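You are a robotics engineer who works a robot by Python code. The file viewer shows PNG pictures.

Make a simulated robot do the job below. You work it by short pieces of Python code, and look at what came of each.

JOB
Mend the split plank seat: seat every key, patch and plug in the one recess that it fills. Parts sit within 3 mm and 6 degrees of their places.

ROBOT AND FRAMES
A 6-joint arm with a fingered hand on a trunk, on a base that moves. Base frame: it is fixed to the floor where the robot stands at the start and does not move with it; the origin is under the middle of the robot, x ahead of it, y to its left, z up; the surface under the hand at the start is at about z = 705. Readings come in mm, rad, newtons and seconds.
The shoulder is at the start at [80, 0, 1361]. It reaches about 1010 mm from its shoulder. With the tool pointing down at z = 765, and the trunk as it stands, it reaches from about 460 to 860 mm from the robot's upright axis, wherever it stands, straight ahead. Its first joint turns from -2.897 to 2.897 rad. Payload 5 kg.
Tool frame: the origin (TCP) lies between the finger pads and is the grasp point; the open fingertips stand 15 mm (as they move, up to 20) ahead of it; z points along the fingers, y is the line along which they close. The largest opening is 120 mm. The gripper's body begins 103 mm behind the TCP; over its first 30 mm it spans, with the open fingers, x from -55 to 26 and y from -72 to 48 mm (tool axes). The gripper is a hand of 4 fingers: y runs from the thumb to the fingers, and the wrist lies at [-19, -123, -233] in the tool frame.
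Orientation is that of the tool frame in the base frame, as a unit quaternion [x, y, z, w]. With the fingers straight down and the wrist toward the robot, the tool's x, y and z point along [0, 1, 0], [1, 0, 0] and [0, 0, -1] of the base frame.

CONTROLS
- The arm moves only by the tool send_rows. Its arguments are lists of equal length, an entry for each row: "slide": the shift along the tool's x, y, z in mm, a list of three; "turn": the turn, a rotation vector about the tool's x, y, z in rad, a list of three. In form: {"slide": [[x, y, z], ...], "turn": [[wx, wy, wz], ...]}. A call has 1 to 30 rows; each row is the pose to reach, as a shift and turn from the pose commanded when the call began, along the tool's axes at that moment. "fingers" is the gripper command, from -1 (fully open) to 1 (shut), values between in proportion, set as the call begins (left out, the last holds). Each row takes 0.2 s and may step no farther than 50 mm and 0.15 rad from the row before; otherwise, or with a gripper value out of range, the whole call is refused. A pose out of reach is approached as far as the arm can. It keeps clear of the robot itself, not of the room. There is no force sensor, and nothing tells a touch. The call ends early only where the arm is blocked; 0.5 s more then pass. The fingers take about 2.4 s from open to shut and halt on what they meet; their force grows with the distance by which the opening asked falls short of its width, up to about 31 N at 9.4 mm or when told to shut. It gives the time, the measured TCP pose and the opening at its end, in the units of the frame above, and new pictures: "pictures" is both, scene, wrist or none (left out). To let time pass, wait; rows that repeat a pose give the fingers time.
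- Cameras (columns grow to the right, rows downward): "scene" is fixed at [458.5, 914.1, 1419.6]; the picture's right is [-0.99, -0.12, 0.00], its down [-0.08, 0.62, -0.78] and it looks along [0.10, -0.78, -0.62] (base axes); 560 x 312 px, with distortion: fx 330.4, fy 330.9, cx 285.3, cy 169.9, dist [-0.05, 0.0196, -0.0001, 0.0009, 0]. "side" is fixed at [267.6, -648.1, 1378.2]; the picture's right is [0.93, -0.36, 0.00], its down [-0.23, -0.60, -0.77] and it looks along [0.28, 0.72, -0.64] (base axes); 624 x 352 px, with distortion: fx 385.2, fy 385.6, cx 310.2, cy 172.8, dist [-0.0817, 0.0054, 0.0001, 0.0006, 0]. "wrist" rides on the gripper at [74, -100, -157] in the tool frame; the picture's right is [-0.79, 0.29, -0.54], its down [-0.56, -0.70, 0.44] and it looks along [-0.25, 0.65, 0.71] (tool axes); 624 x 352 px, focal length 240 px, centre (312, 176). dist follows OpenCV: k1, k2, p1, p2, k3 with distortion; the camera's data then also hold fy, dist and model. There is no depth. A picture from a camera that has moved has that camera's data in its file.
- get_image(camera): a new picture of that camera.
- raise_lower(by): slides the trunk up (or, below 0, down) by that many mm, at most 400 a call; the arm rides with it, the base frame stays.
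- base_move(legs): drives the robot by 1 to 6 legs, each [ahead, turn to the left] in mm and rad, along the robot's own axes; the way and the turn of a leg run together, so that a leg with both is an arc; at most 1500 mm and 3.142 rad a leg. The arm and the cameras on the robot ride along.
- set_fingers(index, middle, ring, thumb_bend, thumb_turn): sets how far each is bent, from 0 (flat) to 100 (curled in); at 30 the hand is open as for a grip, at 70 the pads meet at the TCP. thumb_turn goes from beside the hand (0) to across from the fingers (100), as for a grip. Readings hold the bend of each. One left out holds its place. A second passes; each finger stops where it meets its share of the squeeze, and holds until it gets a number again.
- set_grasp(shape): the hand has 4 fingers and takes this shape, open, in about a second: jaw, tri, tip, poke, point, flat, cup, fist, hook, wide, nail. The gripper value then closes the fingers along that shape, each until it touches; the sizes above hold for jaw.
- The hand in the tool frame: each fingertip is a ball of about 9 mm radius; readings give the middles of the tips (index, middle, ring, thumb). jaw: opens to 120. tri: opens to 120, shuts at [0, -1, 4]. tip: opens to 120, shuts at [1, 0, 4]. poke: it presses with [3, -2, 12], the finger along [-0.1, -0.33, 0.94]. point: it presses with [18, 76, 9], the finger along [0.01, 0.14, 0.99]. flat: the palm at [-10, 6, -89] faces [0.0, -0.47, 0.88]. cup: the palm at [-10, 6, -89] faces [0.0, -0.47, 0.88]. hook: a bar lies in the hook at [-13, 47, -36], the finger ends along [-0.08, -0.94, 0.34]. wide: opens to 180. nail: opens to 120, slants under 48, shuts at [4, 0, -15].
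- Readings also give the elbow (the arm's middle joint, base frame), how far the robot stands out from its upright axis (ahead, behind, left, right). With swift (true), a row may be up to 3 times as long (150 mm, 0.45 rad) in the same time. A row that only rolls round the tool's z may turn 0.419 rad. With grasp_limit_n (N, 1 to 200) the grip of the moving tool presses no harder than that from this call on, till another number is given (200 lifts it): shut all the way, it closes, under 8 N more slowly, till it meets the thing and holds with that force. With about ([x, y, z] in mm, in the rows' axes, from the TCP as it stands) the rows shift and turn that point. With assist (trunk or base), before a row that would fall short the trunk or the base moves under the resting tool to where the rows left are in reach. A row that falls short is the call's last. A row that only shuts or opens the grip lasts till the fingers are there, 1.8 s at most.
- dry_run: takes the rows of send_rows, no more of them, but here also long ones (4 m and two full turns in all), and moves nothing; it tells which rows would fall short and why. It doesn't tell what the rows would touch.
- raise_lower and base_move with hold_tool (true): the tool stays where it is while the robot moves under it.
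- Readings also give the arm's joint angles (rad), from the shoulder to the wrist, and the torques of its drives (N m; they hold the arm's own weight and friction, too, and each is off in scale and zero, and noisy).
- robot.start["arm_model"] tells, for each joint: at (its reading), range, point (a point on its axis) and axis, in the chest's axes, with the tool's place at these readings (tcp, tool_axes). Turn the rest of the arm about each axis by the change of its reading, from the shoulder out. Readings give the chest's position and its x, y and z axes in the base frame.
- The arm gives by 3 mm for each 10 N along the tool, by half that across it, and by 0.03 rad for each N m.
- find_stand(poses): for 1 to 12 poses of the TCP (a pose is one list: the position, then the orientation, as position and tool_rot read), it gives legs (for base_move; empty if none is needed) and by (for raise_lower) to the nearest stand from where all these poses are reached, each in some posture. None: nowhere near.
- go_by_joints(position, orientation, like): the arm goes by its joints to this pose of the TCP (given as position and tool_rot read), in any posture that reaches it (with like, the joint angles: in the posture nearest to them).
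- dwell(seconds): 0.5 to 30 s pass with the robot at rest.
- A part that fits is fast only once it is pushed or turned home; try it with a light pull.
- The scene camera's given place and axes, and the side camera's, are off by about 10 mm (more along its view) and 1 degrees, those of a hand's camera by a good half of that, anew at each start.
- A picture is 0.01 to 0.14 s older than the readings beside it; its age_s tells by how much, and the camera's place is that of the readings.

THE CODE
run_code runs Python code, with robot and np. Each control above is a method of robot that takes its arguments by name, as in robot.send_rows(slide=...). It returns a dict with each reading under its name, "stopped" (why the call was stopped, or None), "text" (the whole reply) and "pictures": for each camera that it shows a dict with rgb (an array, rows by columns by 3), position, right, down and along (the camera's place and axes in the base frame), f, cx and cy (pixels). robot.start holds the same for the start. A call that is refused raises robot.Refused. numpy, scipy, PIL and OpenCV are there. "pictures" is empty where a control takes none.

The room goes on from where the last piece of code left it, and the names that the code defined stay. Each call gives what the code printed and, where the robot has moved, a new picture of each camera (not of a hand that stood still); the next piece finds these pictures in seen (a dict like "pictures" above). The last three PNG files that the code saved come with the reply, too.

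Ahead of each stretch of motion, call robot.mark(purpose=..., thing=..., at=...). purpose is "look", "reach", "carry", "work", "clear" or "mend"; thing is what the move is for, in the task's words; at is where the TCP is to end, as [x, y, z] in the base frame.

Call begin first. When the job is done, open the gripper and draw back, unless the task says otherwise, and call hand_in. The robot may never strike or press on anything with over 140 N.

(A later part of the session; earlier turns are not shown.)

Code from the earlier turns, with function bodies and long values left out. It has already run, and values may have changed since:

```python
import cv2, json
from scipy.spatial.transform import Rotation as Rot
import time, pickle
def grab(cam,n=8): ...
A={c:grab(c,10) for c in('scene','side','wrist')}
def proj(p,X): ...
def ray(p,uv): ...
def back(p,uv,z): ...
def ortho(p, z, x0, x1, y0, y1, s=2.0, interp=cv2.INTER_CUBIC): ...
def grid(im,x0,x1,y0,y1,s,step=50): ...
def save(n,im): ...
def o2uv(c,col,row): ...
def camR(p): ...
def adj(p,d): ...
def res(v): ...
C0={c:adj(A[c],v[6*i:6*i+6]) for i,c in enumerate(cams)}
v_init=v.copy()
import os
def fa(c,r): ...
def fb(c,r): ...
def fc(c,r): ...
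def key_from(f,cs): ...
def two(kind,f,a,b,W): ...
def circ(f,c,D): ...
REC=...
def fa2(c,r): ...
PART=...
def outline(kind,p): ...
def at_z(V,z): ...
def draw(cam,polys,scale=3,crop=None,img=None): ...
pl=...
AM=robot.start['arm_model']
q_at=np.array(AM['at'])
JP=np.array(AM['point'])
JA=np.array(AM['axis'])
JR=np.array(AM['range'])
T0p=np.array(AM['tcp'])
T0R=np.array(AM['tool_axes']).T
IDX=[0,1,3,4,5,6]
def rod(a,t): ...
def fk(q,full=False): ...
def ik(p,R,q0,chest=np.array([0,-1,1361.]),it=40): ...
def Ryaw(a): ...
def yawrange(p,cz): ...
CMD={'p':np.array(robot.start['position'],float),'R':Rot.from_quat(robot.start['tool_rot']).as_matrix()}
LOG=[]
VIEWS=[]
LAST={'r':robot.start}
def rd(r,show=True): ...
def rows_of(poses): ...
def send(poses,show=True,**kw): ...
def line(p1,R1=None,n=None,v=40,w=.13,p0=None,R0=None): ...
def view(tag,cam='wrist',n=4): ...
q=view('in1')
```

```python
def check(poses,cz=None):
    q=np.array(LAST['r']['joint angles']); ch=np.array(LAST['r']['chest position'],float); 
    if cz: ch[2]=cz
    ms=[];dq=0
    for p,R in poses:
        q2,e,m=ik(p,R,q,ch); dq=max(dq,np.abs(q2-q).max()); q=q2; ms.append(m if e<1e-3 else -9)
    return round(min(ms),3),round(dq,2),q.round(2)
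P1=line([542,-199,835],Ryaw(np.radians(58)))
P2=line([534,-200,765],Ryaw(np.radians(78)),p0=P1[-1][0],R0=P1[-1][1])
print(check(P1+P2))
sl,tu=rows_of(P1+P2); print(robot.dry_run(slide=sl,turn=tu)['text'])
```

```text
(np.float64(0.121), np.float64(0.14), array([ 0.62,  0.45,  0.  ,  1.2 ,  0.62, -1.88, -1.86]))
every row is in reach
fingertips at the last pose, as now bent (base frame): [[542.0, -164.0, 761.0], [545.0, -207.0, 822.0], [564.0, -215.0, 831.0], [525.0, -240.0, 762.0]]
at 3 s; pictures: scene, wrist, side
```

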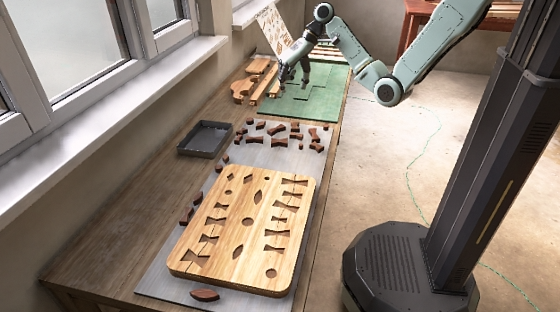

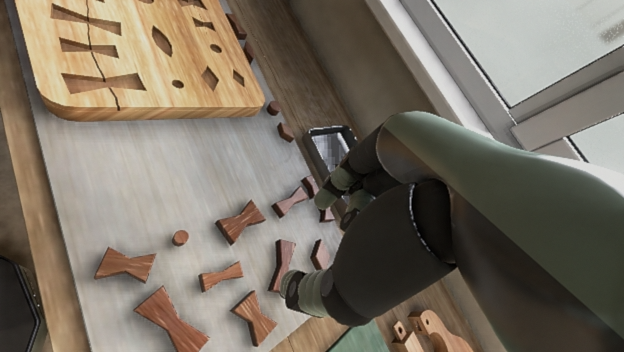

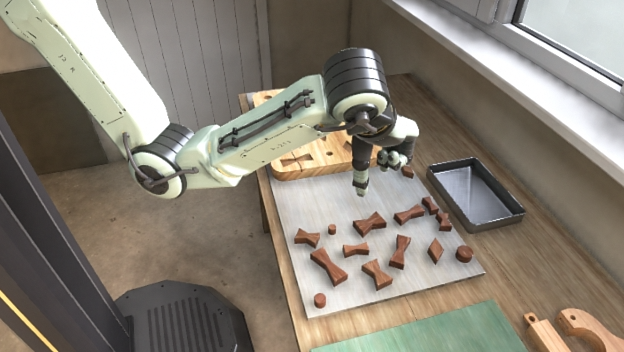

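```python
view('in1','scene',3);view('in1','side',3)
send(P1,fingers=0.55); q=view('in2'); view('in2','scene',3);view('in2','side',3); save('a.png',draw(q,[],3))
send(P2); q=view('in3'); s1=view('in3','scene',3); s2=view('in3','side',3); save('b.png',draw(q,[],3))
save('c.png',np.hstack([draw(s1,[],6,(250,60,370,170)),draw(s2,[],6,(300,170,420,280))]))
```

```text
t 4.1 pos [542.3, -198.3, 836.8] err [0.3 0.7 1.8] rot err [ 0.001 -0.002 -0.005] w 26.1 stop None 
   tips [[2.5, 17.0, 3.1], [-11.3, -4.2, -56.4], [-32.7, -8.0, -66.8], [-0.6, -16.8, 1.8]] q [0.651, 0.372, 0.0, 1.527, 0.684, -1.881, -1.433] chest [-0.6, -1.3, 1361.2]
t 5.3 pos [533.3, -199.7, 766.0] err [-0.7  0.3  1. ] rot err [0.004 0.002 0.001] w 25.5 stop None 
   tips [[0.6, 21.6, 4.3], [-11.3, -4.2, -56.4], [-33.2, -7.8, -66.6], [-0.5, -23.8, 4.1]] q [0.628, 0.447, 0.0, 1.201, 0.62, -1.883, -1.866] chest [-0.3, -1.5, 1361.2]
at 5 s; pictures: scene, wrist, side, a.png, b.png, c.png
```

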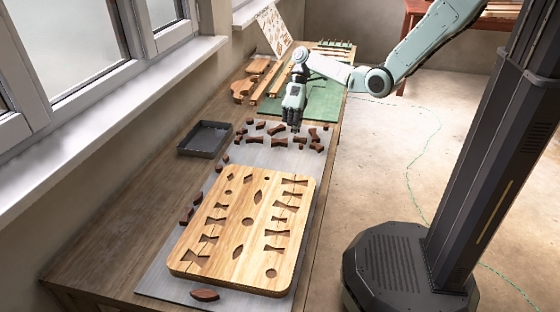

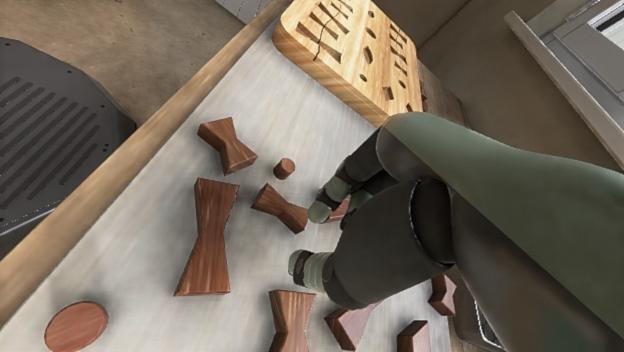

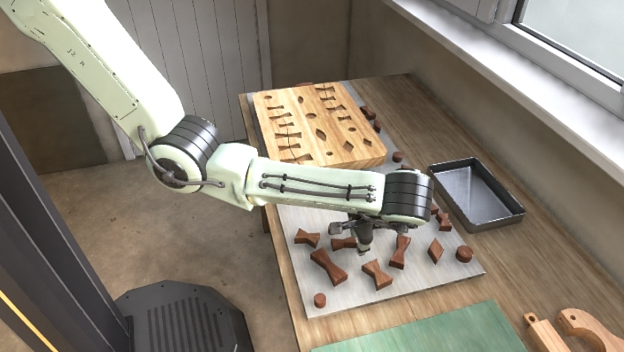

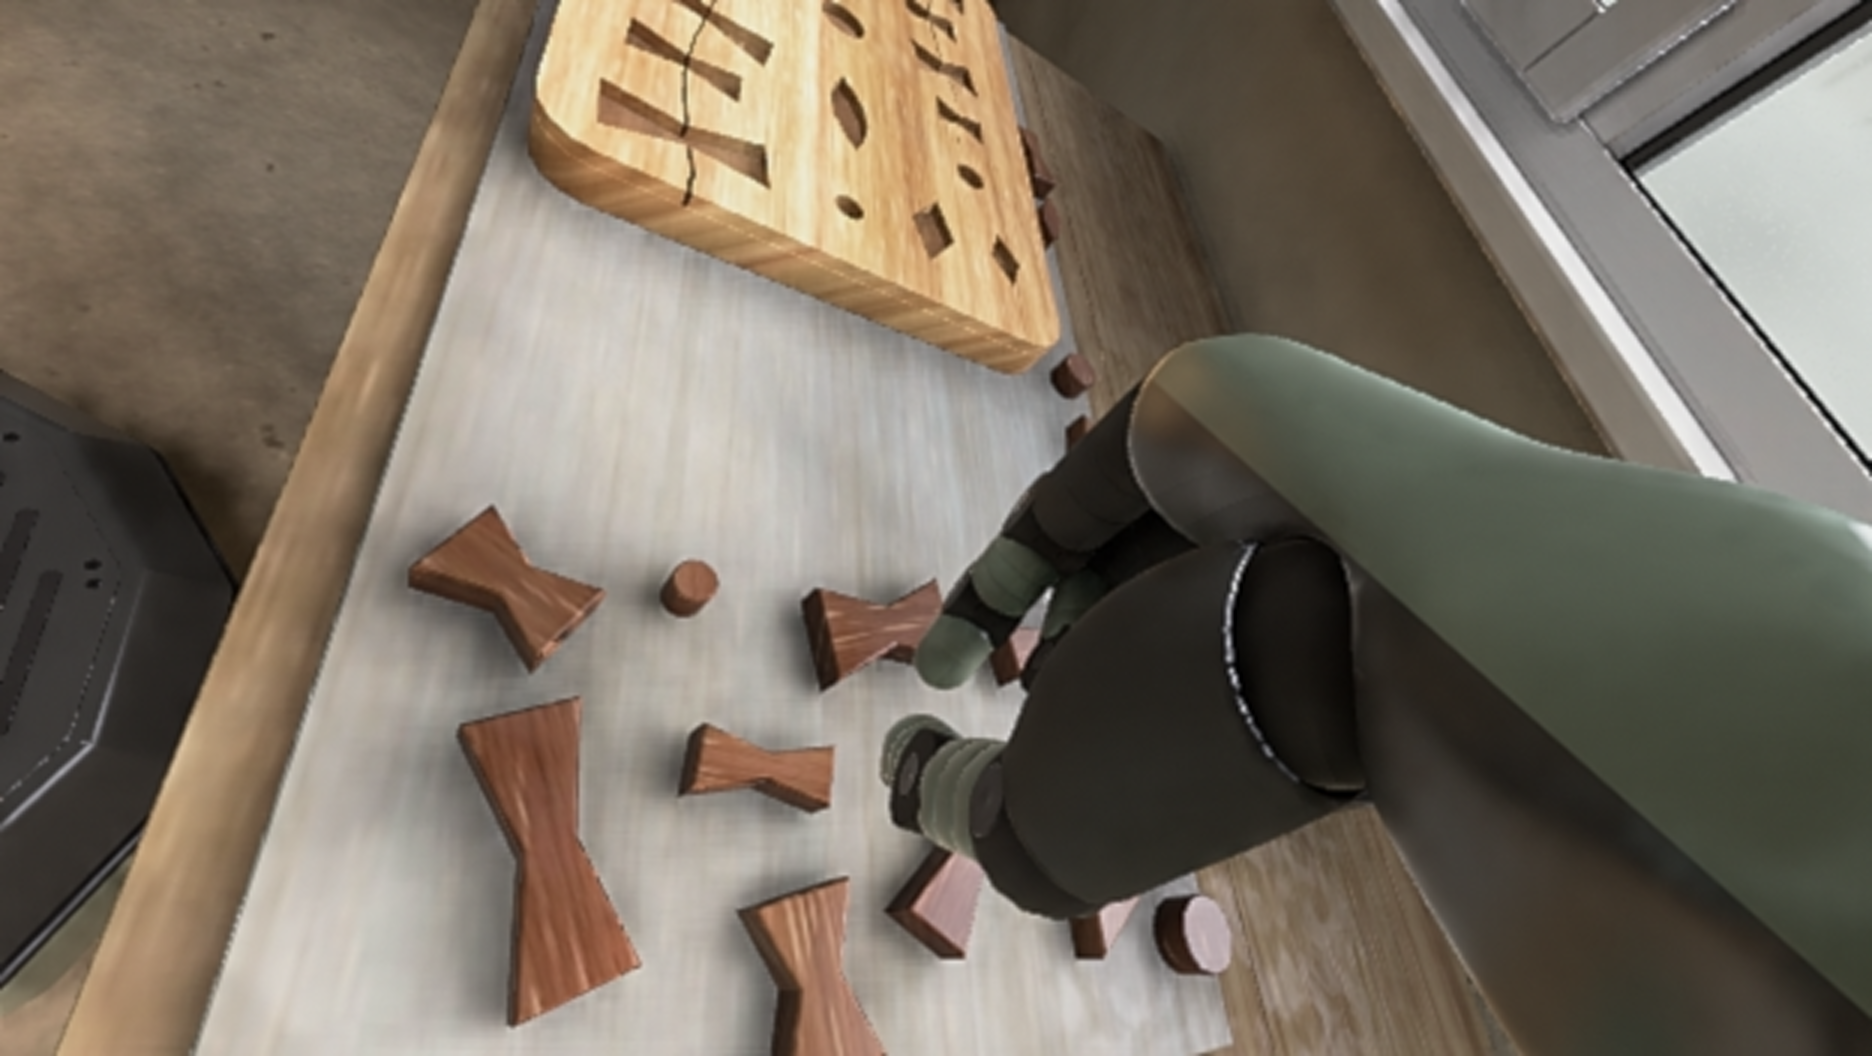

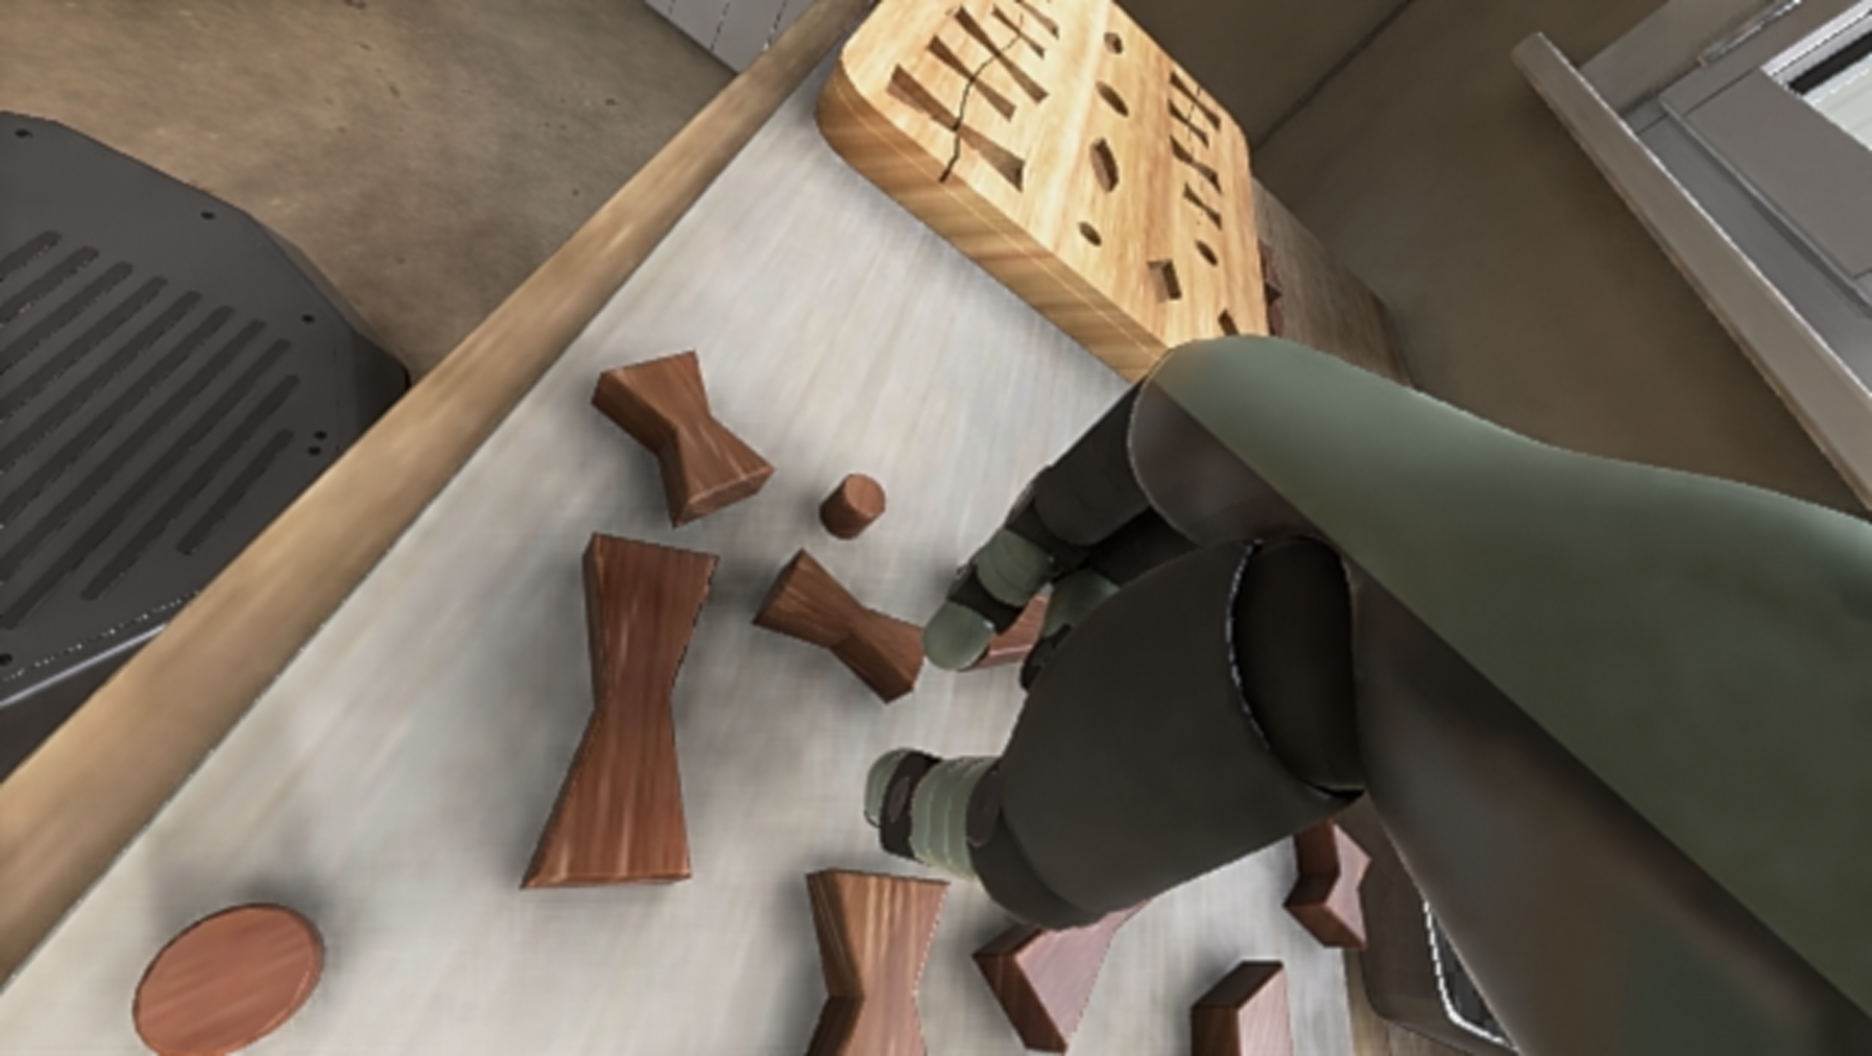

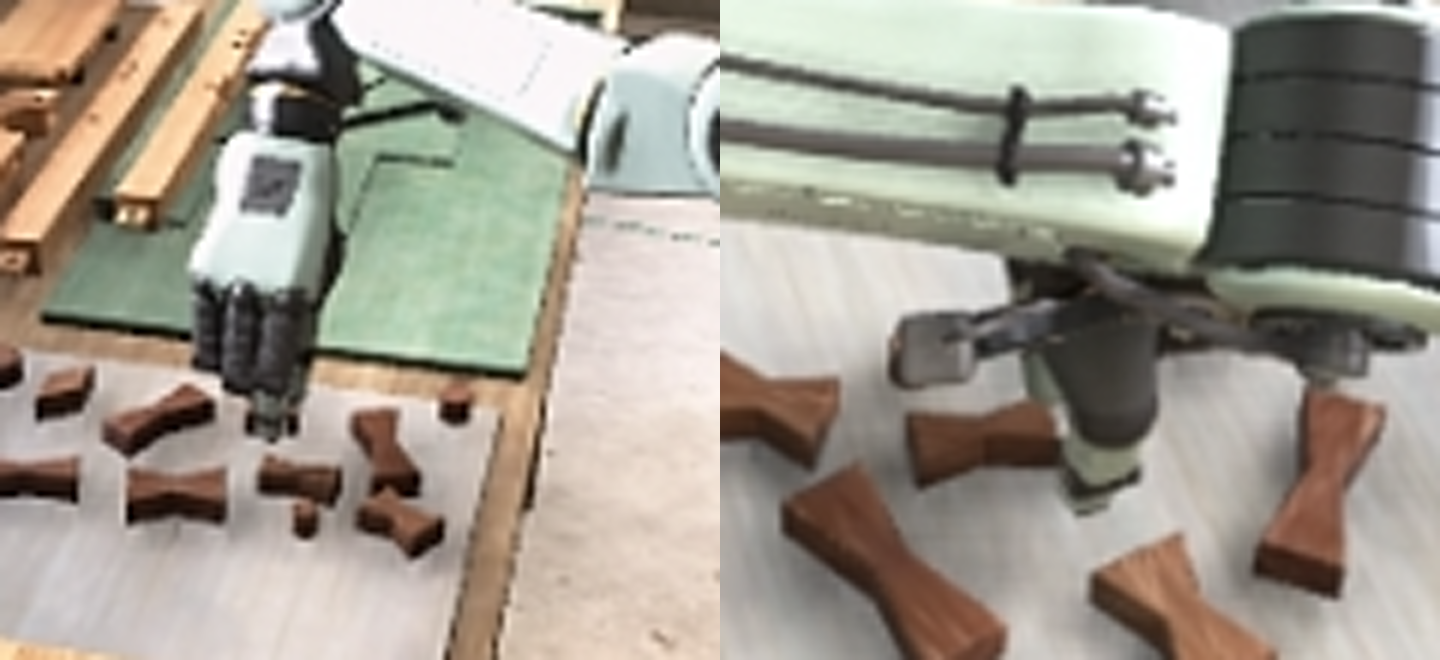

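```python
import scipy.sparse as sp
from scipy.ndimage import map_coordinates, gaussian_filter1d
# nominal camera in the tool frame
Ms=[];ts=[]
for q in VIEWS:
    if q['cam']=='wrist':
        R=Rot.from_quat(q['log']['tool_rot']).as_matrix(); Ms.append(R.T@camR(q)); ts.append(R.T@(q['position']-q['log']['position']))
print(np.array(ts)); HR=Rot.from_matrix(Ms).mean().as_matrix(); Ht=np.mean(ts,0); print(HR)
def tool_of(q):
    R=camR(q)@HR.T; return q['position']-R@Ht,R
G={'he':np.zeros(6),'scene':v_init[:6].copy(),'side':v_init[6:12].copy(),'z':np.array([742.5,708.,20.,8.])} # plank top, mat, part height, recess depth
G['he']=v_init[12:18].copy()
def cam_of(q,G_=None,dv=None):
    G_=G if G_ is None else G_
    if q['cam']!='wrist': return adj(q,G_[q['cam']])
    dv=q.get('dv',np.zeros(6)) if dv is None else dv
    p,R=tool_of(q); p=p+R@dv[:3]; R=R@Rot.from_rotvec(dv[3:]).as_matrix()
    c=dict(q); c['position']=p+R@Ht; c['right'],c['down'],c['along']=(R@HR).T
    return adj(c,G_['he'])
def true_tool(q):
    dv=q.get('dv',np.zeros(6)); p,R=tool_of(q); return p+R@dv[:3],R@Rot.from_rotvec(dv[3:]).as_matrix()
def inpoly(P,V):
    x,y=P[...,0,None],P[...,1,None]; a=V; b=np.roll(V,-1,0)
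    c=((a[:,1]>y)!=(b[:,1]>y))&(x<(b[:,0]-a[:,0])*(y-a[:,1])/(b[:,1]-a[:,1]+1e-12)+a[:,0])
    return c.sum(-1)%2==1
PLK=np.array([fa(325,115),fa(1625,265),fa(1495,1205),fa(225,1055)])
HANDPOLY=np.array([[1150,350],[1200,325],[1270,320],[1550,440],[1872,505],[1872,1056],[1490,1056],[1360,815],[1200,900],[1090,985],[1000,960],[980,860],[995,740],[1010,680],[1020,600],[1040,470]])/3
def handmask(q,marg=3):
    m=np.zeros(q['rgb'].shape[:2],np.uint8); c=cam_of(q)
    if q['cam']=='wrist':
        cv2.fillPoly(m,[np.round(HANDPOLY).astype(np.int32)],1)
        p,R=true_tool(q); tips=np.array(q['log']['fingertips'])
        for tip,root,r in((tips[0],(375,148),13),(tips[3],(345,282),20)):
            uv=proj(c,p+R@tip); cv2.line(m,tuple(np.round(uv).astype(int).tolist()),root,1,2*r)
        if marg: m=cv2.dilate(m,np.ones((2*marg+1,)*2,np.uint8))
    else:
        L=q['log']; p=np.array(L['position']); R=Rot.from_quat(L['tool_rot']).as_matrix(); ch=np.array(L['chest position'])
        _,_,ps,_=fk(np.array(L['joint angles']),True); ps=ps+ch; tips=np.array(L['fingertips'])
        segs=[(ps[1],ps[2],85),(ps[2],ps[3],75),(ps[3],ps[4],70),(ps[4],p+R@[-15,-60,-150],70),(p+R@[-15,-60,-150],p+R@[-15,30,-90],60),(p+R@[0,50,-80],p+R@tips[0],18),(p+R@[0,-55,-100],p+R@tips[3],20),(p+R@[-25,50,-80],p+R@tips[2],25),(p+R@Ht,p+R@[0,-100,-190],30)]
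        for a,b,r in segs:
            for t in np.linspace(0,1,12):
                X=a+(b-a)*t; d=(X-c['position'])@c['along']
                if d>50:
                    uv=proj(c,X)
                    if np.abs(uv).max()<2000: cv2.circle(m,tuple(np.round(uv).astype(int).tolist()),int(r*c['f']/d)+2,1,-1)
    return m
OBJ={}
for k in REC: OBJ['r'+k]=dict(kind=REC[k]['kind'],p=REC[k]['p'].copy(),type='rec',name=k)
for k in PART: OBJ['p'+k]=dict(kind=PART[k]['kind'],p=PART[k]['p'].copy(),type='part',name=k)
for o in OBJ.values(): o['p0']=o['p'].copy()
STATE={k:'mat' for k in REC}
def zlev(o,lev,z):
    if o['type']=='rec': return z[0]-lev*z[3]
    if o['type']=='part': return z[1]+z[2]*(1-lev)
    return z[0]-z[3]+z[2] if lev==0 else z[0]
def active(q):
    st=q.setdefault('state',dict(STATE)); out=[]
    for n,o in OBJ.items():
        s=st[o['name']]
        if o['type']=='rec' and s in('mat','hand'): out.append(n)
        if o['type']=='part' and s=='mat': out.append(n)
        if o['type']=='seat' and s=='seat': out.append(n)
    return out
def blocked(X,cpos,prisms):
    out=np.zeros(len(X),bool); d=cpos-X
    for V,z0,z1 in prisms:
        zz=np.linspace(z0+.01,z1,12); t=(zz[None,:]-X[:,2,None])/d[:,2,None]
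        P=X[:,None,:2]+t[...,None]*d[:,None,:2]
        near=(np.abs(P-V.mean(0)).max(-1)<np.abs(V-V.mean(0)).max()+1).any(1)
        if near.any(): out[near]|=(inpoly(P[near],V)&(zz[None,:]>X[near,2,None]+.05)).any(1)
    return out
def find_edges(img,uv,nn,Rs,want=None):
    s=np.arange(-Rs-2,Rs+2.01,.25); tt=np.stack([-nn[:,1],nn[:,0]],1)
    P=uv[:,None,None,:]+s[None,:,None,None]*nn[:,None,None,:]+np.array([-1,0,1.])[None,None,:,None]*tt[:,None,None,:]
    prof=cv2.remap(img,P[...,0].reshape(len(uv),-1).astype(np.float32),P[...,1].reshape(len(uv),-1).astype(np.float32),cv2.INTER_CUBIC,borderMode=cv2.BORDER_REPLICATE).reshape(len(uv),len(s),3,3).mean(2)
    g=gaussian_filter1d(prof,1.6,axis=1,order=1)*4; mag=np.linalg.norm(g,axis=2)/1.732
    if want is not None: mag=np.where((g.sum(2)*want[:,None]>=0),mag,0)
    sc=mag*np.exp(-.5*(s/(Rs*.8))**2); sc[:,np.abs(s)>Rs]=0
    pk=np.zeros_like(mag,bool); pk[:,1:-1]=(mag[:,1:-1]>=mag[:,:-2])&(mag[:,1:-1]>mag[:,2:])
    sc=np.where(pk,sc,0); i=np.clip(sc.argmax(1),2,len(s)-3); a=np.arange(len(uv))
    m0,m1,m2=mag[a,i-2],mag[a,i],mag[a,i+2]; off=np.clip(.5*(m0-m2)/np.minimum(m0-2*m1+m2,-1e-6),-1,1)*.5
    return s[i]+off,np.where(sc[a,i]>0,m1,0),prof[a,np.clip(i-7,0,len(s)-1)],prof[a,np.clip(i+7,0,len(s)-1)]
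def measure(q,Rs=2.0,only=None):
    c=cam_of(q); act=active(q); z=G['z']; mask=handmask(q); img=q['rgb'].astype(np.float32); Hh,Ww=mask.shape; M=[]
    pr={n:(outline(OBJ[n]['kind'],OBJ[n]['p']),zlev(OBJ[n],1,z),zlev(OBJ[n],0,z)) for n in act if OBJ[n]['type']!='rec'}
    for n in act:
        if only and n not in only: continue
        o=OBJ[n]; V=outline(o['kind'],o['p']); Vn=np.roll(V,-1,0); smooth=o['kind'] in('circ','lens')
        X0=np.r_[V.mean(0),z[0]]; dep=(X0-c['position'])@c['along']
        if dep<60 or np.linalg.norm(X0-c['position'])>(1300 if q['cam']!='wrist' else 640): continue
        u0=proj(c,X0)
        if not(-60<u0[0]<Ww+60 and -60<u0[1]<Hh+60): continue
        rows=[]
        for lev in((0,) if o['type']=='rec' else(0,1)):
            zz=zlev(o,lev,z); U=proj(c,at_z(V,zz)); Un=np.roll(U,-1,0); U2=proj(c,at_z(V,zlev(o,1-lev,z)))
            for i in range(len(V)):
                e=Vn[i]-V[i]; no=np.array([e[1],-e[0]])/np.linalg.norm(e); facing=(c['position'][:2]-(V[i]+Vn[i])/2)@no>0
                if lev==1 and not facing: continue
                l=np.linalg.norm(Un[i]-U[i])
                if smooth:
                    if o['kind']=='lens' and i%10 in(0,9): continue
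                    ts=[.5] if l<5 else [.25,.75]; w0=min(1,l/2.5)**.5
                else:
                    if l<6: continue
                    k=max(1,int((l-5)/2.5)+1); ts=(np.arange(k)-(k-1)/2)*2.5/l+.5; w0=1
                for t in ts:
                    X=np.r_[V[i]+e*t,zz]; u=proj(c,X); d=(Un[i]-U[i])/l; nn=np.array([d[1],-d[0]])
                    if nn@(proj(c,X+np.r_[no,0])-u)<0: nn=-nn
                    side=abs(nn@(U2[i]-U[i]))
                    if o['type']=='rec': w,want=(.6 if not facing and side<3 else 1),1
                    elif lev==0 and facing:
                        if side<3.5: continue
                        w,want=.5,0
                    elif lev==1: w,want=(.6 if side>2.5 else .3),0
                    else: w,want=1,0
                    rows.append((i,t,lev,*u,*nn,w*w0,want,*(X+np.r_[no*.4,0])))
        if not rows: continue
        r=np.array(rows); u=r[:,3:5]; ok=(u[:,0]>4)&(u[:,0]<Ww-5)&(u[:,1]>4)&(u[:,1]<Hh-5); r=r[ok]
        if not len(r): continue
        r=r[mask[np.round(r[:,4]).astype(int),np.round(r[:,3]).astype(int)]==0]
        if not len(r): continue
        prs=list(pr.values())+([(PLK,z[1],z[0])] if o['type']=='part' else [])
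        r=r[~blocked(r[:,9:12],c['position'],prs)]
        if not len(r): continue
        s,m,ci,co=find_edges(img,r[:,3:5],r[:,5:7],Rs,r[:,8]); ok=m>5
        w=r[:,7]*np.minimum(1,m/18)*(1 if q['cam']=='wrist' else .6)
        r2=np.c_[r[:,:3],r[:,3:5]+s[:,None]*r[:,5:7],r[:,5:7],w][ok]
        if len(r2)>=3: M.append((n,r2))
    q['M']=M; return M
def resid(q,G_,dv,dp):
    c=cam_of(q,G_,dv); Xs=[]
    for n,r in q['M']:
        o=OBJ[n]; V=outline(o['kind'],o['p']+dp); i=r[:,0].astype(int); P=V[i]+(V[(i+1)%len(V)]-V[i])*r[:,1,None]
        Xs.append(np.c_[P,np.where(r[:,2]==0,zlev(o,0,G_['z']),zlev(o,1,G_['z']))])
    r=np.concatenate([r for n,r in q['M']]); return ((proj(c,np.concatenate(Xs))-r[:,3:5])*r[:,5:7]).sum(1)
EPS=np.array([.01,.01,.01,1e-4,1e-4,1e-4]); EPO=np.array([.01,.01,1e-4,.01,.01,.01])
SV=np.array([.4,.4,.4,.002,.002,.002]); EXTRA=[]
def solve(views,it=3,sig=.35,verbose=True,rob=.5):
    views=[q for q in views if q.get('M')]; on=list(OBJ); oi={n:22+6*i for i,n in enumerate(on)}; v0=22+6*len(on); N=v0+6*len(views); gi={'he':0,'scene':6,'side':12,'z':18}
    for _ in range(it):
        H=np.zeros((N,N)); b=np.zeros(N); rms=[]
        for vi,q in enumerate(views):
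            dv=q.setdefault('dv',np.zeros(6)); Z=np.zeros(6); r0=resid(q,G,dv,Z); n=len(r0); J=[];cols=[]
            key='he' if q['cam']=='wrist' else q['cam']
            for kk,ee in((key,EPS),('z',[.01]*4)):
                for k,e in enumerate(ee):
                    G2=dict(G); G2[kk]=G[kk].copy(); G2[kk][k]+=e; J.append((resid(q,G2,dv,Z)-r0)/e); cols.append(np.full(n,gi[kk]+k))
            ob=np.concatenate([np.full(len(r),oi[nm]) for nm,r in q['M']])
            for k in range(6):
                e=np.eye(6)[k]; J.append((resid(q,G,dv,e*EPO)-r0)/EPO[k]); cols.append(ob+k)
                if q['cam']=='wrist': J.append((resid(q,G,dv+e*EPS,Z)-r0)/EPS[k]); cols.append(np.full(n,v0+6*vi+k))
            w0=np.concatenate([r[:,7] for nm,r in q['M']]); w=w0/sig/np.sqrt(1+(r0/rob)**2)
            Js=sp.csr_matrix((np.concatenate([j*w for j in J]),(np.tile(np.arange(n),len(J)),np.concatenate(cols))),shape=(n,N))
            H+=(Js.T@Js).toarray(); b-=Js.T@(r0*w); rms.append((q['tag']+q['cam'][:2],n,round(float(np.median(np.abs(r0))*1.48),2)))
        def prior(i,x,s): H[i,i]+=1/s**2; b[i]-=x/s**2
        for k in range(6):
            prior(k,G['he'][k],(4,4,4,.007,.007,.007)[k]); prior(6+k,G['scene'][k],(8,8,14,.015,.015,.015)[k]); prior(12+k,G['side'][k],(8,8,14,.015,.015,.015)[k])
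        for k,(x,s) in enumerate(((742,30),(705,5),(20,10),(8,5))): prior(18+k,G['z'][k]-x,s)
        for n_,i in oi.items():
            for k in range(6): prior(i+k,OBJ[n_]['p'][k]-OBJ[n_]['p0'][k],(20,20,.3,5,5,3)[k] if not(OBJ[n_]['kind']=='circ' and k==2) else .001)
        for vi,q in enumerate(views):
            for k in range(6): prior(v0+6*vi+k,q['dv'][k],SV[k])
        for f in EXTRA:
            r0=f(G); Jx=np.zeros((len(r0),N))
            for kk in gi:
                for k in range(len(G[kk])):
                    G2=dict(G); G2[kk]=G[kk].copy(); G2[kk][k]+=1e-4; Jx[:,gi[kk]+k]=(f(G2)-r0)/1e-4
            H+=Jx.T@Jx; b-=Jx.T@r0
        d=np.linalg.solve(H,b)
        for kk in gi: G[kk]=G[kk]+d[gi[kk]:gi[kk]+len(G[kk])]
        for n_,i in oi.items(): OBJ[n_]['p']=OBJ[n_]['p']+d[i:i+6]
        for vi,q in enumerate(views): q['dv']=q['dv']+d[v0+6*vi:v0+6*vi+6]
    if verbose:
        sd=np.sqrt(np.diag(np.linalg.inv(H))); print(rms); print('he',G['he'],'sd',sd[:6],'\nz',G['z'],'sd',sd[18:22],'\nscene',G['scene'],'side',G['side'])
def overlay(q,scale=3,crop=None,extra=[]):
    c=cam_of(q); pl=[(at_z(outline(OBJ[n]['kind'],OBJ[n]['p']),zlev(OBJ[n],0,G['z'])),(0,255,0) if OBJ[n]['type']=='rec' else (0,255,255)) for n in active(q)]
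    return draw(c,pl+extra,scale,crop)
WV=[q for q in VIEWS if q['cam']=='wrist']
for q,n in zip(WV[1:],'abc'): save(n+'.png',overlay(q))
```

```text
[[  72.809 -101.018 -157.655]
 [  71.711 -101.199 -157.542]
 [  72.752 -100.204 -156.148]
 [  73.483 -101.326 -157.707]]
[[-0.79  -0.559 -0.253]
 [ 0.287 -0.701  0.653]
 [-0.542  0.443  0.714]]
at 5 s; pictures: a.png, b.png, c.png
```

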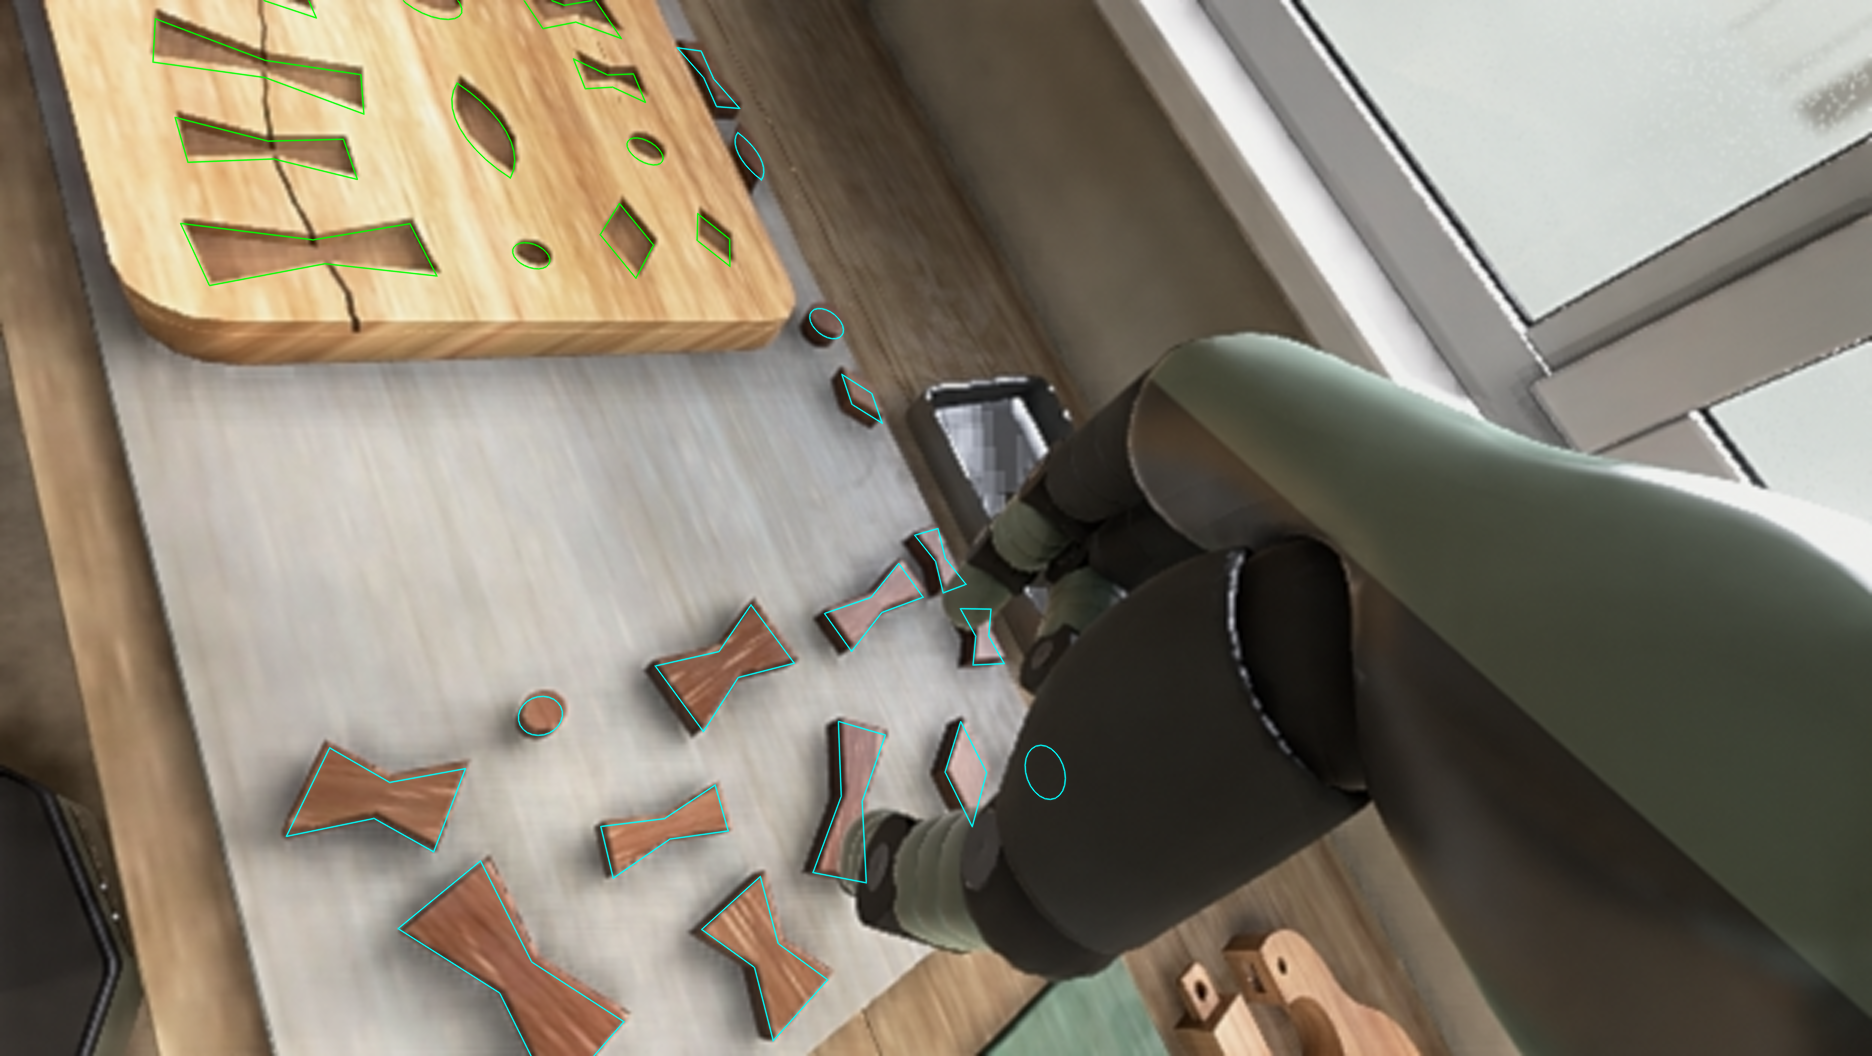

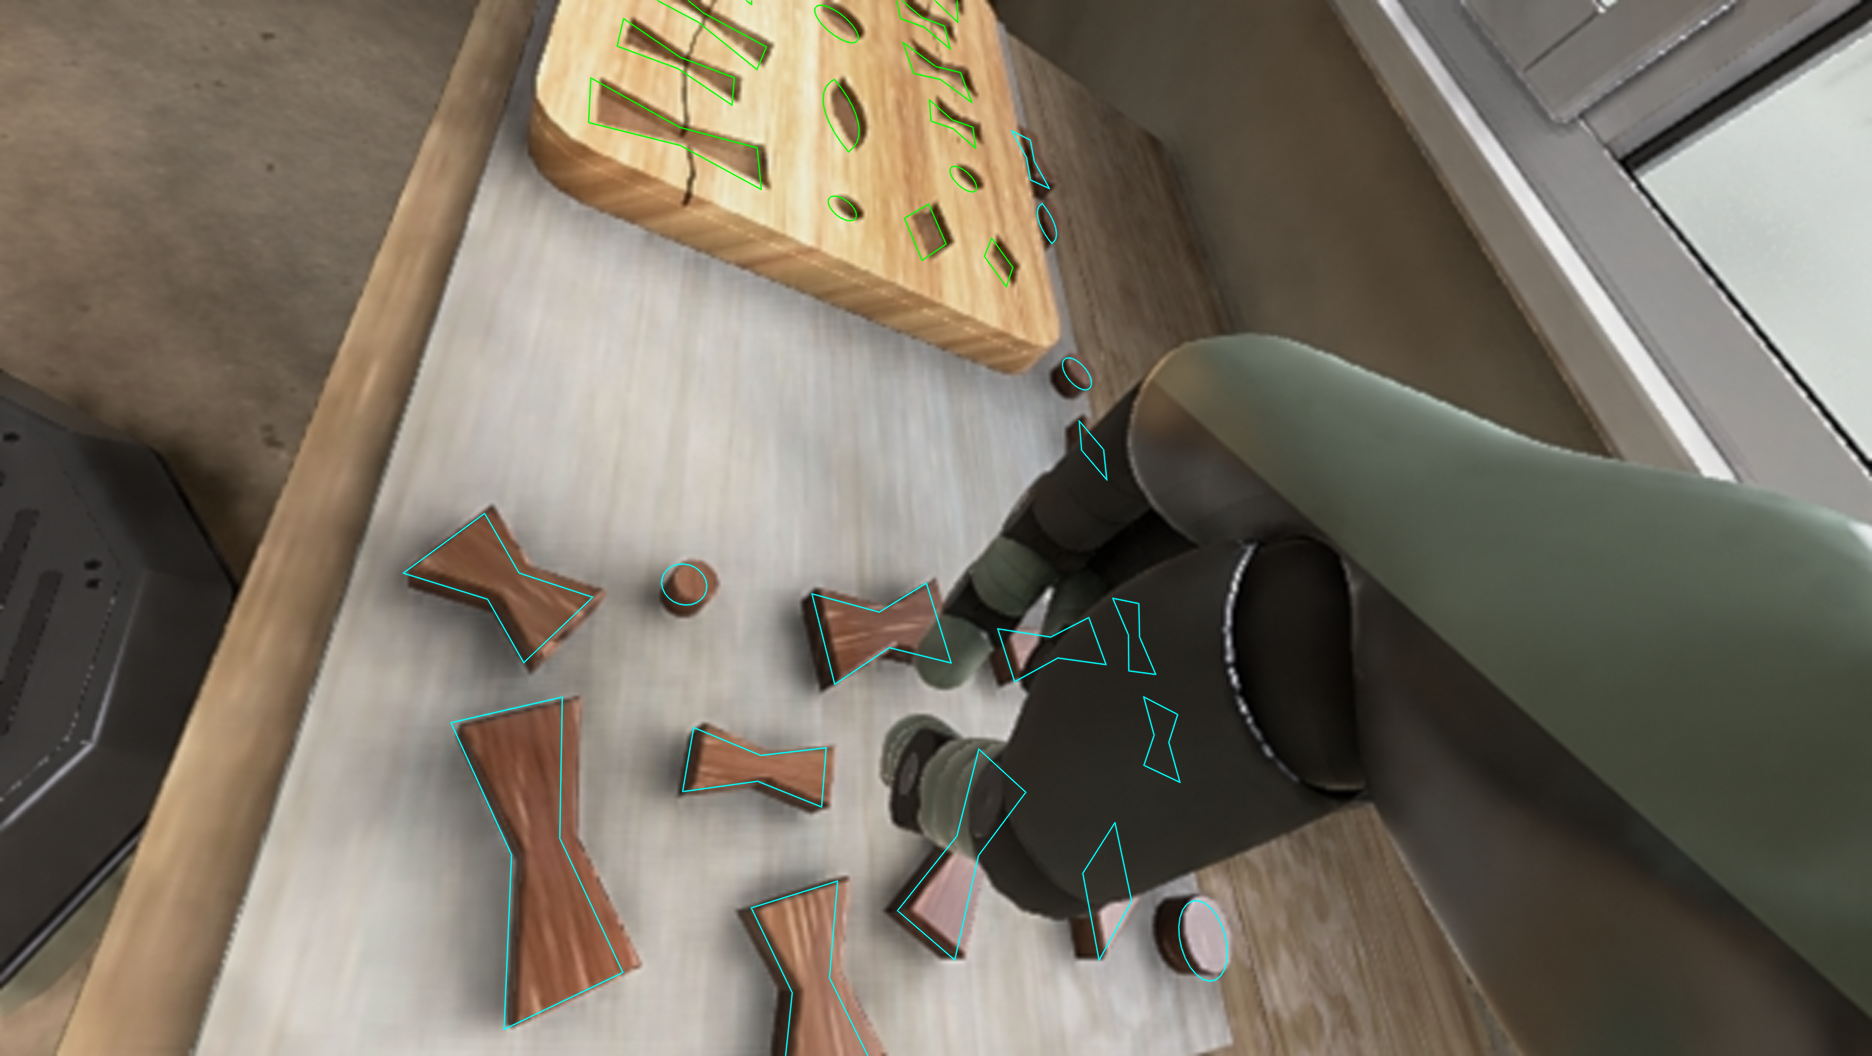

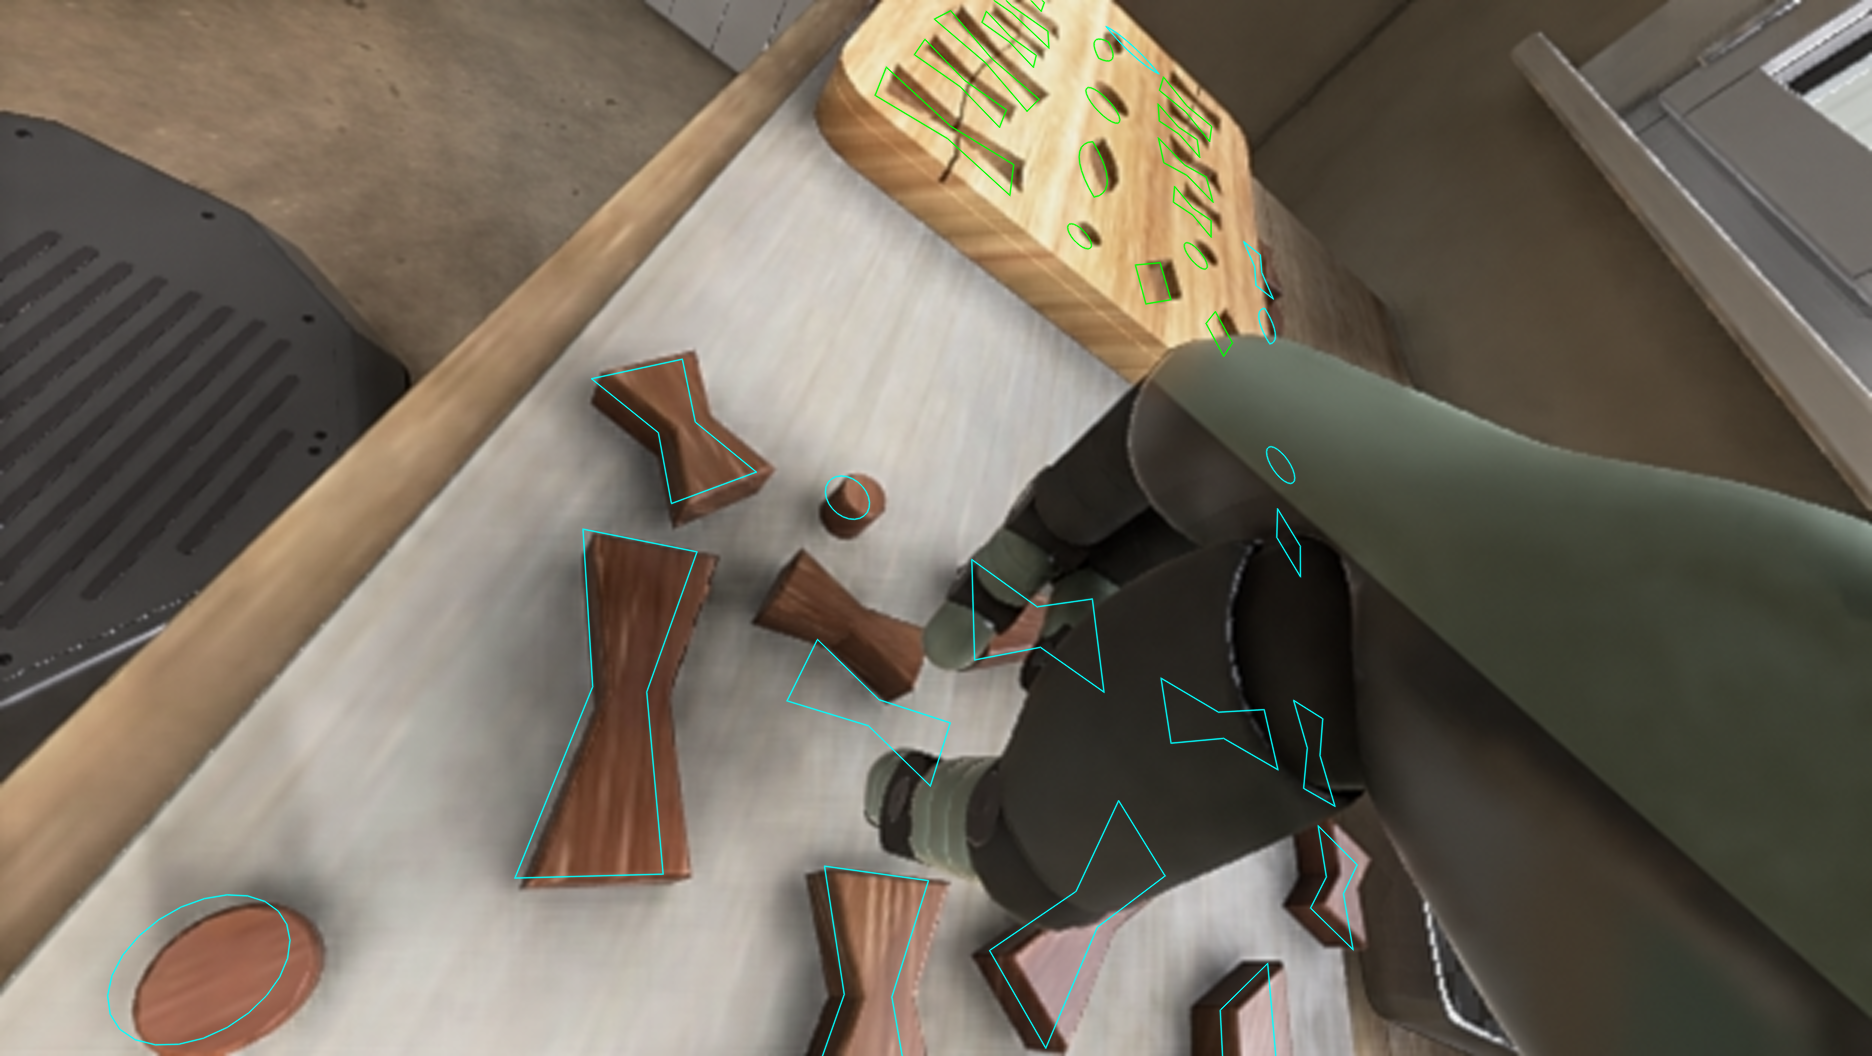

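```python
Ht=np.array([73.3,-100.6,-157.2])
for q in VIEWS:
    q['state']=dict(STATE)
    if q['tag']=='in3': q['state']['KF']='hand'
S=[q for q in VIEWS if q['tag']=='start']+[q for q in VIEWS if q['tag']=='in3' and q['cam']!='wrist']
t=time.time()
for add,Rs in (([],2),([WV[1]],2.5),([],2),([WV[2]],3),([],2),([WV[3]],3),([],2),([],1.5)):
    S=S+add
    for q in S: measure(q,Rs)
    solve(S,2,verbose=False)
solve(S,2); print(time.time()-t)
for q in WV: print(q['dv'])
for k in REC: print(k,OBJ['r'+k]['p'],OBJ['p'+k]['p'],OBJ['r'+k]['p'][3:]-OBJ['p'+k]['p'][3:])
def tipcirc(q):
    p,R=true_tool(q); c=cam_of(q); out=[]
    for t in np.array(q['log']['fingertips'])[[0,3]]:
        X=p+R@t; d=X-c['position']; d/=np.linalg.norm(d); a=np.cross(d,[0,0,1]); a/=np.linalg.norm(a); b=np.cross(d,a); an=np.arange(24)*np.pi/12
        out.append((X+9*(np.cos(an)[:,None]*a+np.sin(an)[:,None]*b),(255,255,0)))
    return out
save('a.png',overlay(WV[3],4,(20,0,470,352),tipcirc(WV[3]))); save('b.png',overlay(WV[2],4,(100,0,470,352),tipcirc(WV[2])))
```

```text
[('startsc', 418, 0.16), ('startsi', 557, 0.22), ('startwr', 566, 0.23), ('in3sc', 423, 0.15), ('in3si', 375, 0.24), ('in1wr', 762, 0.18), ('in2wr', 707, 0.19), ('in3wr', 690, 0.26)]
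he [-0.739 -4.98  10.417 -0.011 -0.004 -0.005] sd [1.655 1.463 2.078 0.003 0.002 0.003] 
z [745.353 713.047  18.9     8.   ] sd [2.859 2.874 0.148 5.   ] 
scene [  6.649  -2.889 -11.119   0.007   0.011  -0.007] side [-5.238  1.523  9.44  -0.007 -0.004  0.002]
8.155928373336792
[ 0.174  0.316  0.032  0.     0.002 -0.001]
[-0.372 -0.178  0.32   0.001 -0.001  0.   ]
[ 0.321 -0.523 -0.878 -0.    -0.001 -0.001]
[-0.117  0.485  0.581  0.001 -0.     0.002]
KD [729.558 439.768  -0.226  63.958  42.027  17.935] [ 595.902 -140.908    0.131   61.96    40.661   18.096] [ 1.998  1.367 -0.161]
KH [713.272 376.382  -0.065  48.453  32.057  13.558] [ 451.533 -127.88    -0.686   47.501   31.412   13.028] [0.952 0.645 0.531]
KG [714.204 310.968   0.068  55.793  36.994  16.046] [ 546.871 -265.518   -1.45    55.304   34.428   13.859] [0.489 2.566 2.187]
KB [714.349 250.912  -0.148  39.797  27.459  11.575] [ 757.352 -197.783   -1.982   38.567   25.701   11.034] [1.23  1.759 0.541]
KF [537.498 385.723  -0.118  52.083  22.419   9.556] [ 534.713 -195.364   -0.223   50.441   22.201   10.042] [ 1.642  0.218 -0.486]
KC [537.053 330.622   0.081  68.031  25.992  11.734] [ 696.118 -148.259    0.108   67.058   29.062    8.873] [ 0.974 -3.07   2.861]
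KA [538.649 280.09   -0.086  44.323  19.727   7.923] [ 761.71  -140.79    -1.67    42.39    26.931   14.371] [ 1.933 -7.204 -6.448]
KE [526.858 226.167  -0.299  75.919  30.374  13.164] [ 620.576 -233.262   -2.326   74.935   29.369   12.332] [0.984 1.005 0.832]
KJ [512.863 172.517  -0.136  59.681  25.686  11.338] [812.128 283.718  -1.489  59.128  23.504   9.352] [0.552 2.182 1.987]
KI [512.    112.281  -0.004  83.46   33.605  14.875] [ 465.66  -212.25    -1.345   83.422   33.196   14.598] [0.038 0.41  0.276]
D1 [720.838 114.326  -1.55   45.227  24.858   0.   ] [776.045 -13.427  -1.29   47.102  24.835   0.   ] [-1.875  0.023  0.   ]
D2 [662.64  115.458  -1.852  61.361  31.525   0.   ] [ 691.339 -259.84    -2.136   58.61    30.299    0.   ] [2.751 1.226 0.   ]
L1 [628.284 405.567  -1.816  53.938  19.974   0.   ] [804.241 208.372  -1.79   48.295  18.426   0.   ] [5.643 1.548 0.   ]
L2 [614.746 195.646  -1.578  68.583  24.375   0.   ] [682.065 523.135  -3.112  69.756  23.654   0.   ] [-1.173  0.721  0.   ]
C1 [602.381 105.355  -0.     17.232  18.      0.   ] [ 511.365 -124.676   -0.      16.933   17.       0.   ] [0.299 1.    0.   ]
C2 [709.077 188.014  -0.     22.241  23.      0.   ] [ 419.869 -278.829    0.      22.685   22.       0.   ] [-0.445  1.     0.   ]
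C3 [533.718 458.231   0.     27.076  28.      0.   ] [782.528  50.705  -0.     26.095  27.      0.   ] [0.981 1.    0.   ]
C4 [624.454 300.794  -0.     32.563  34.      0.   ] [ 743.38  -289.863   -0.      31.898   33.       0.   ] [0.666 1.    0.   ]
at 5 s; pictures: a.png, b.png
```

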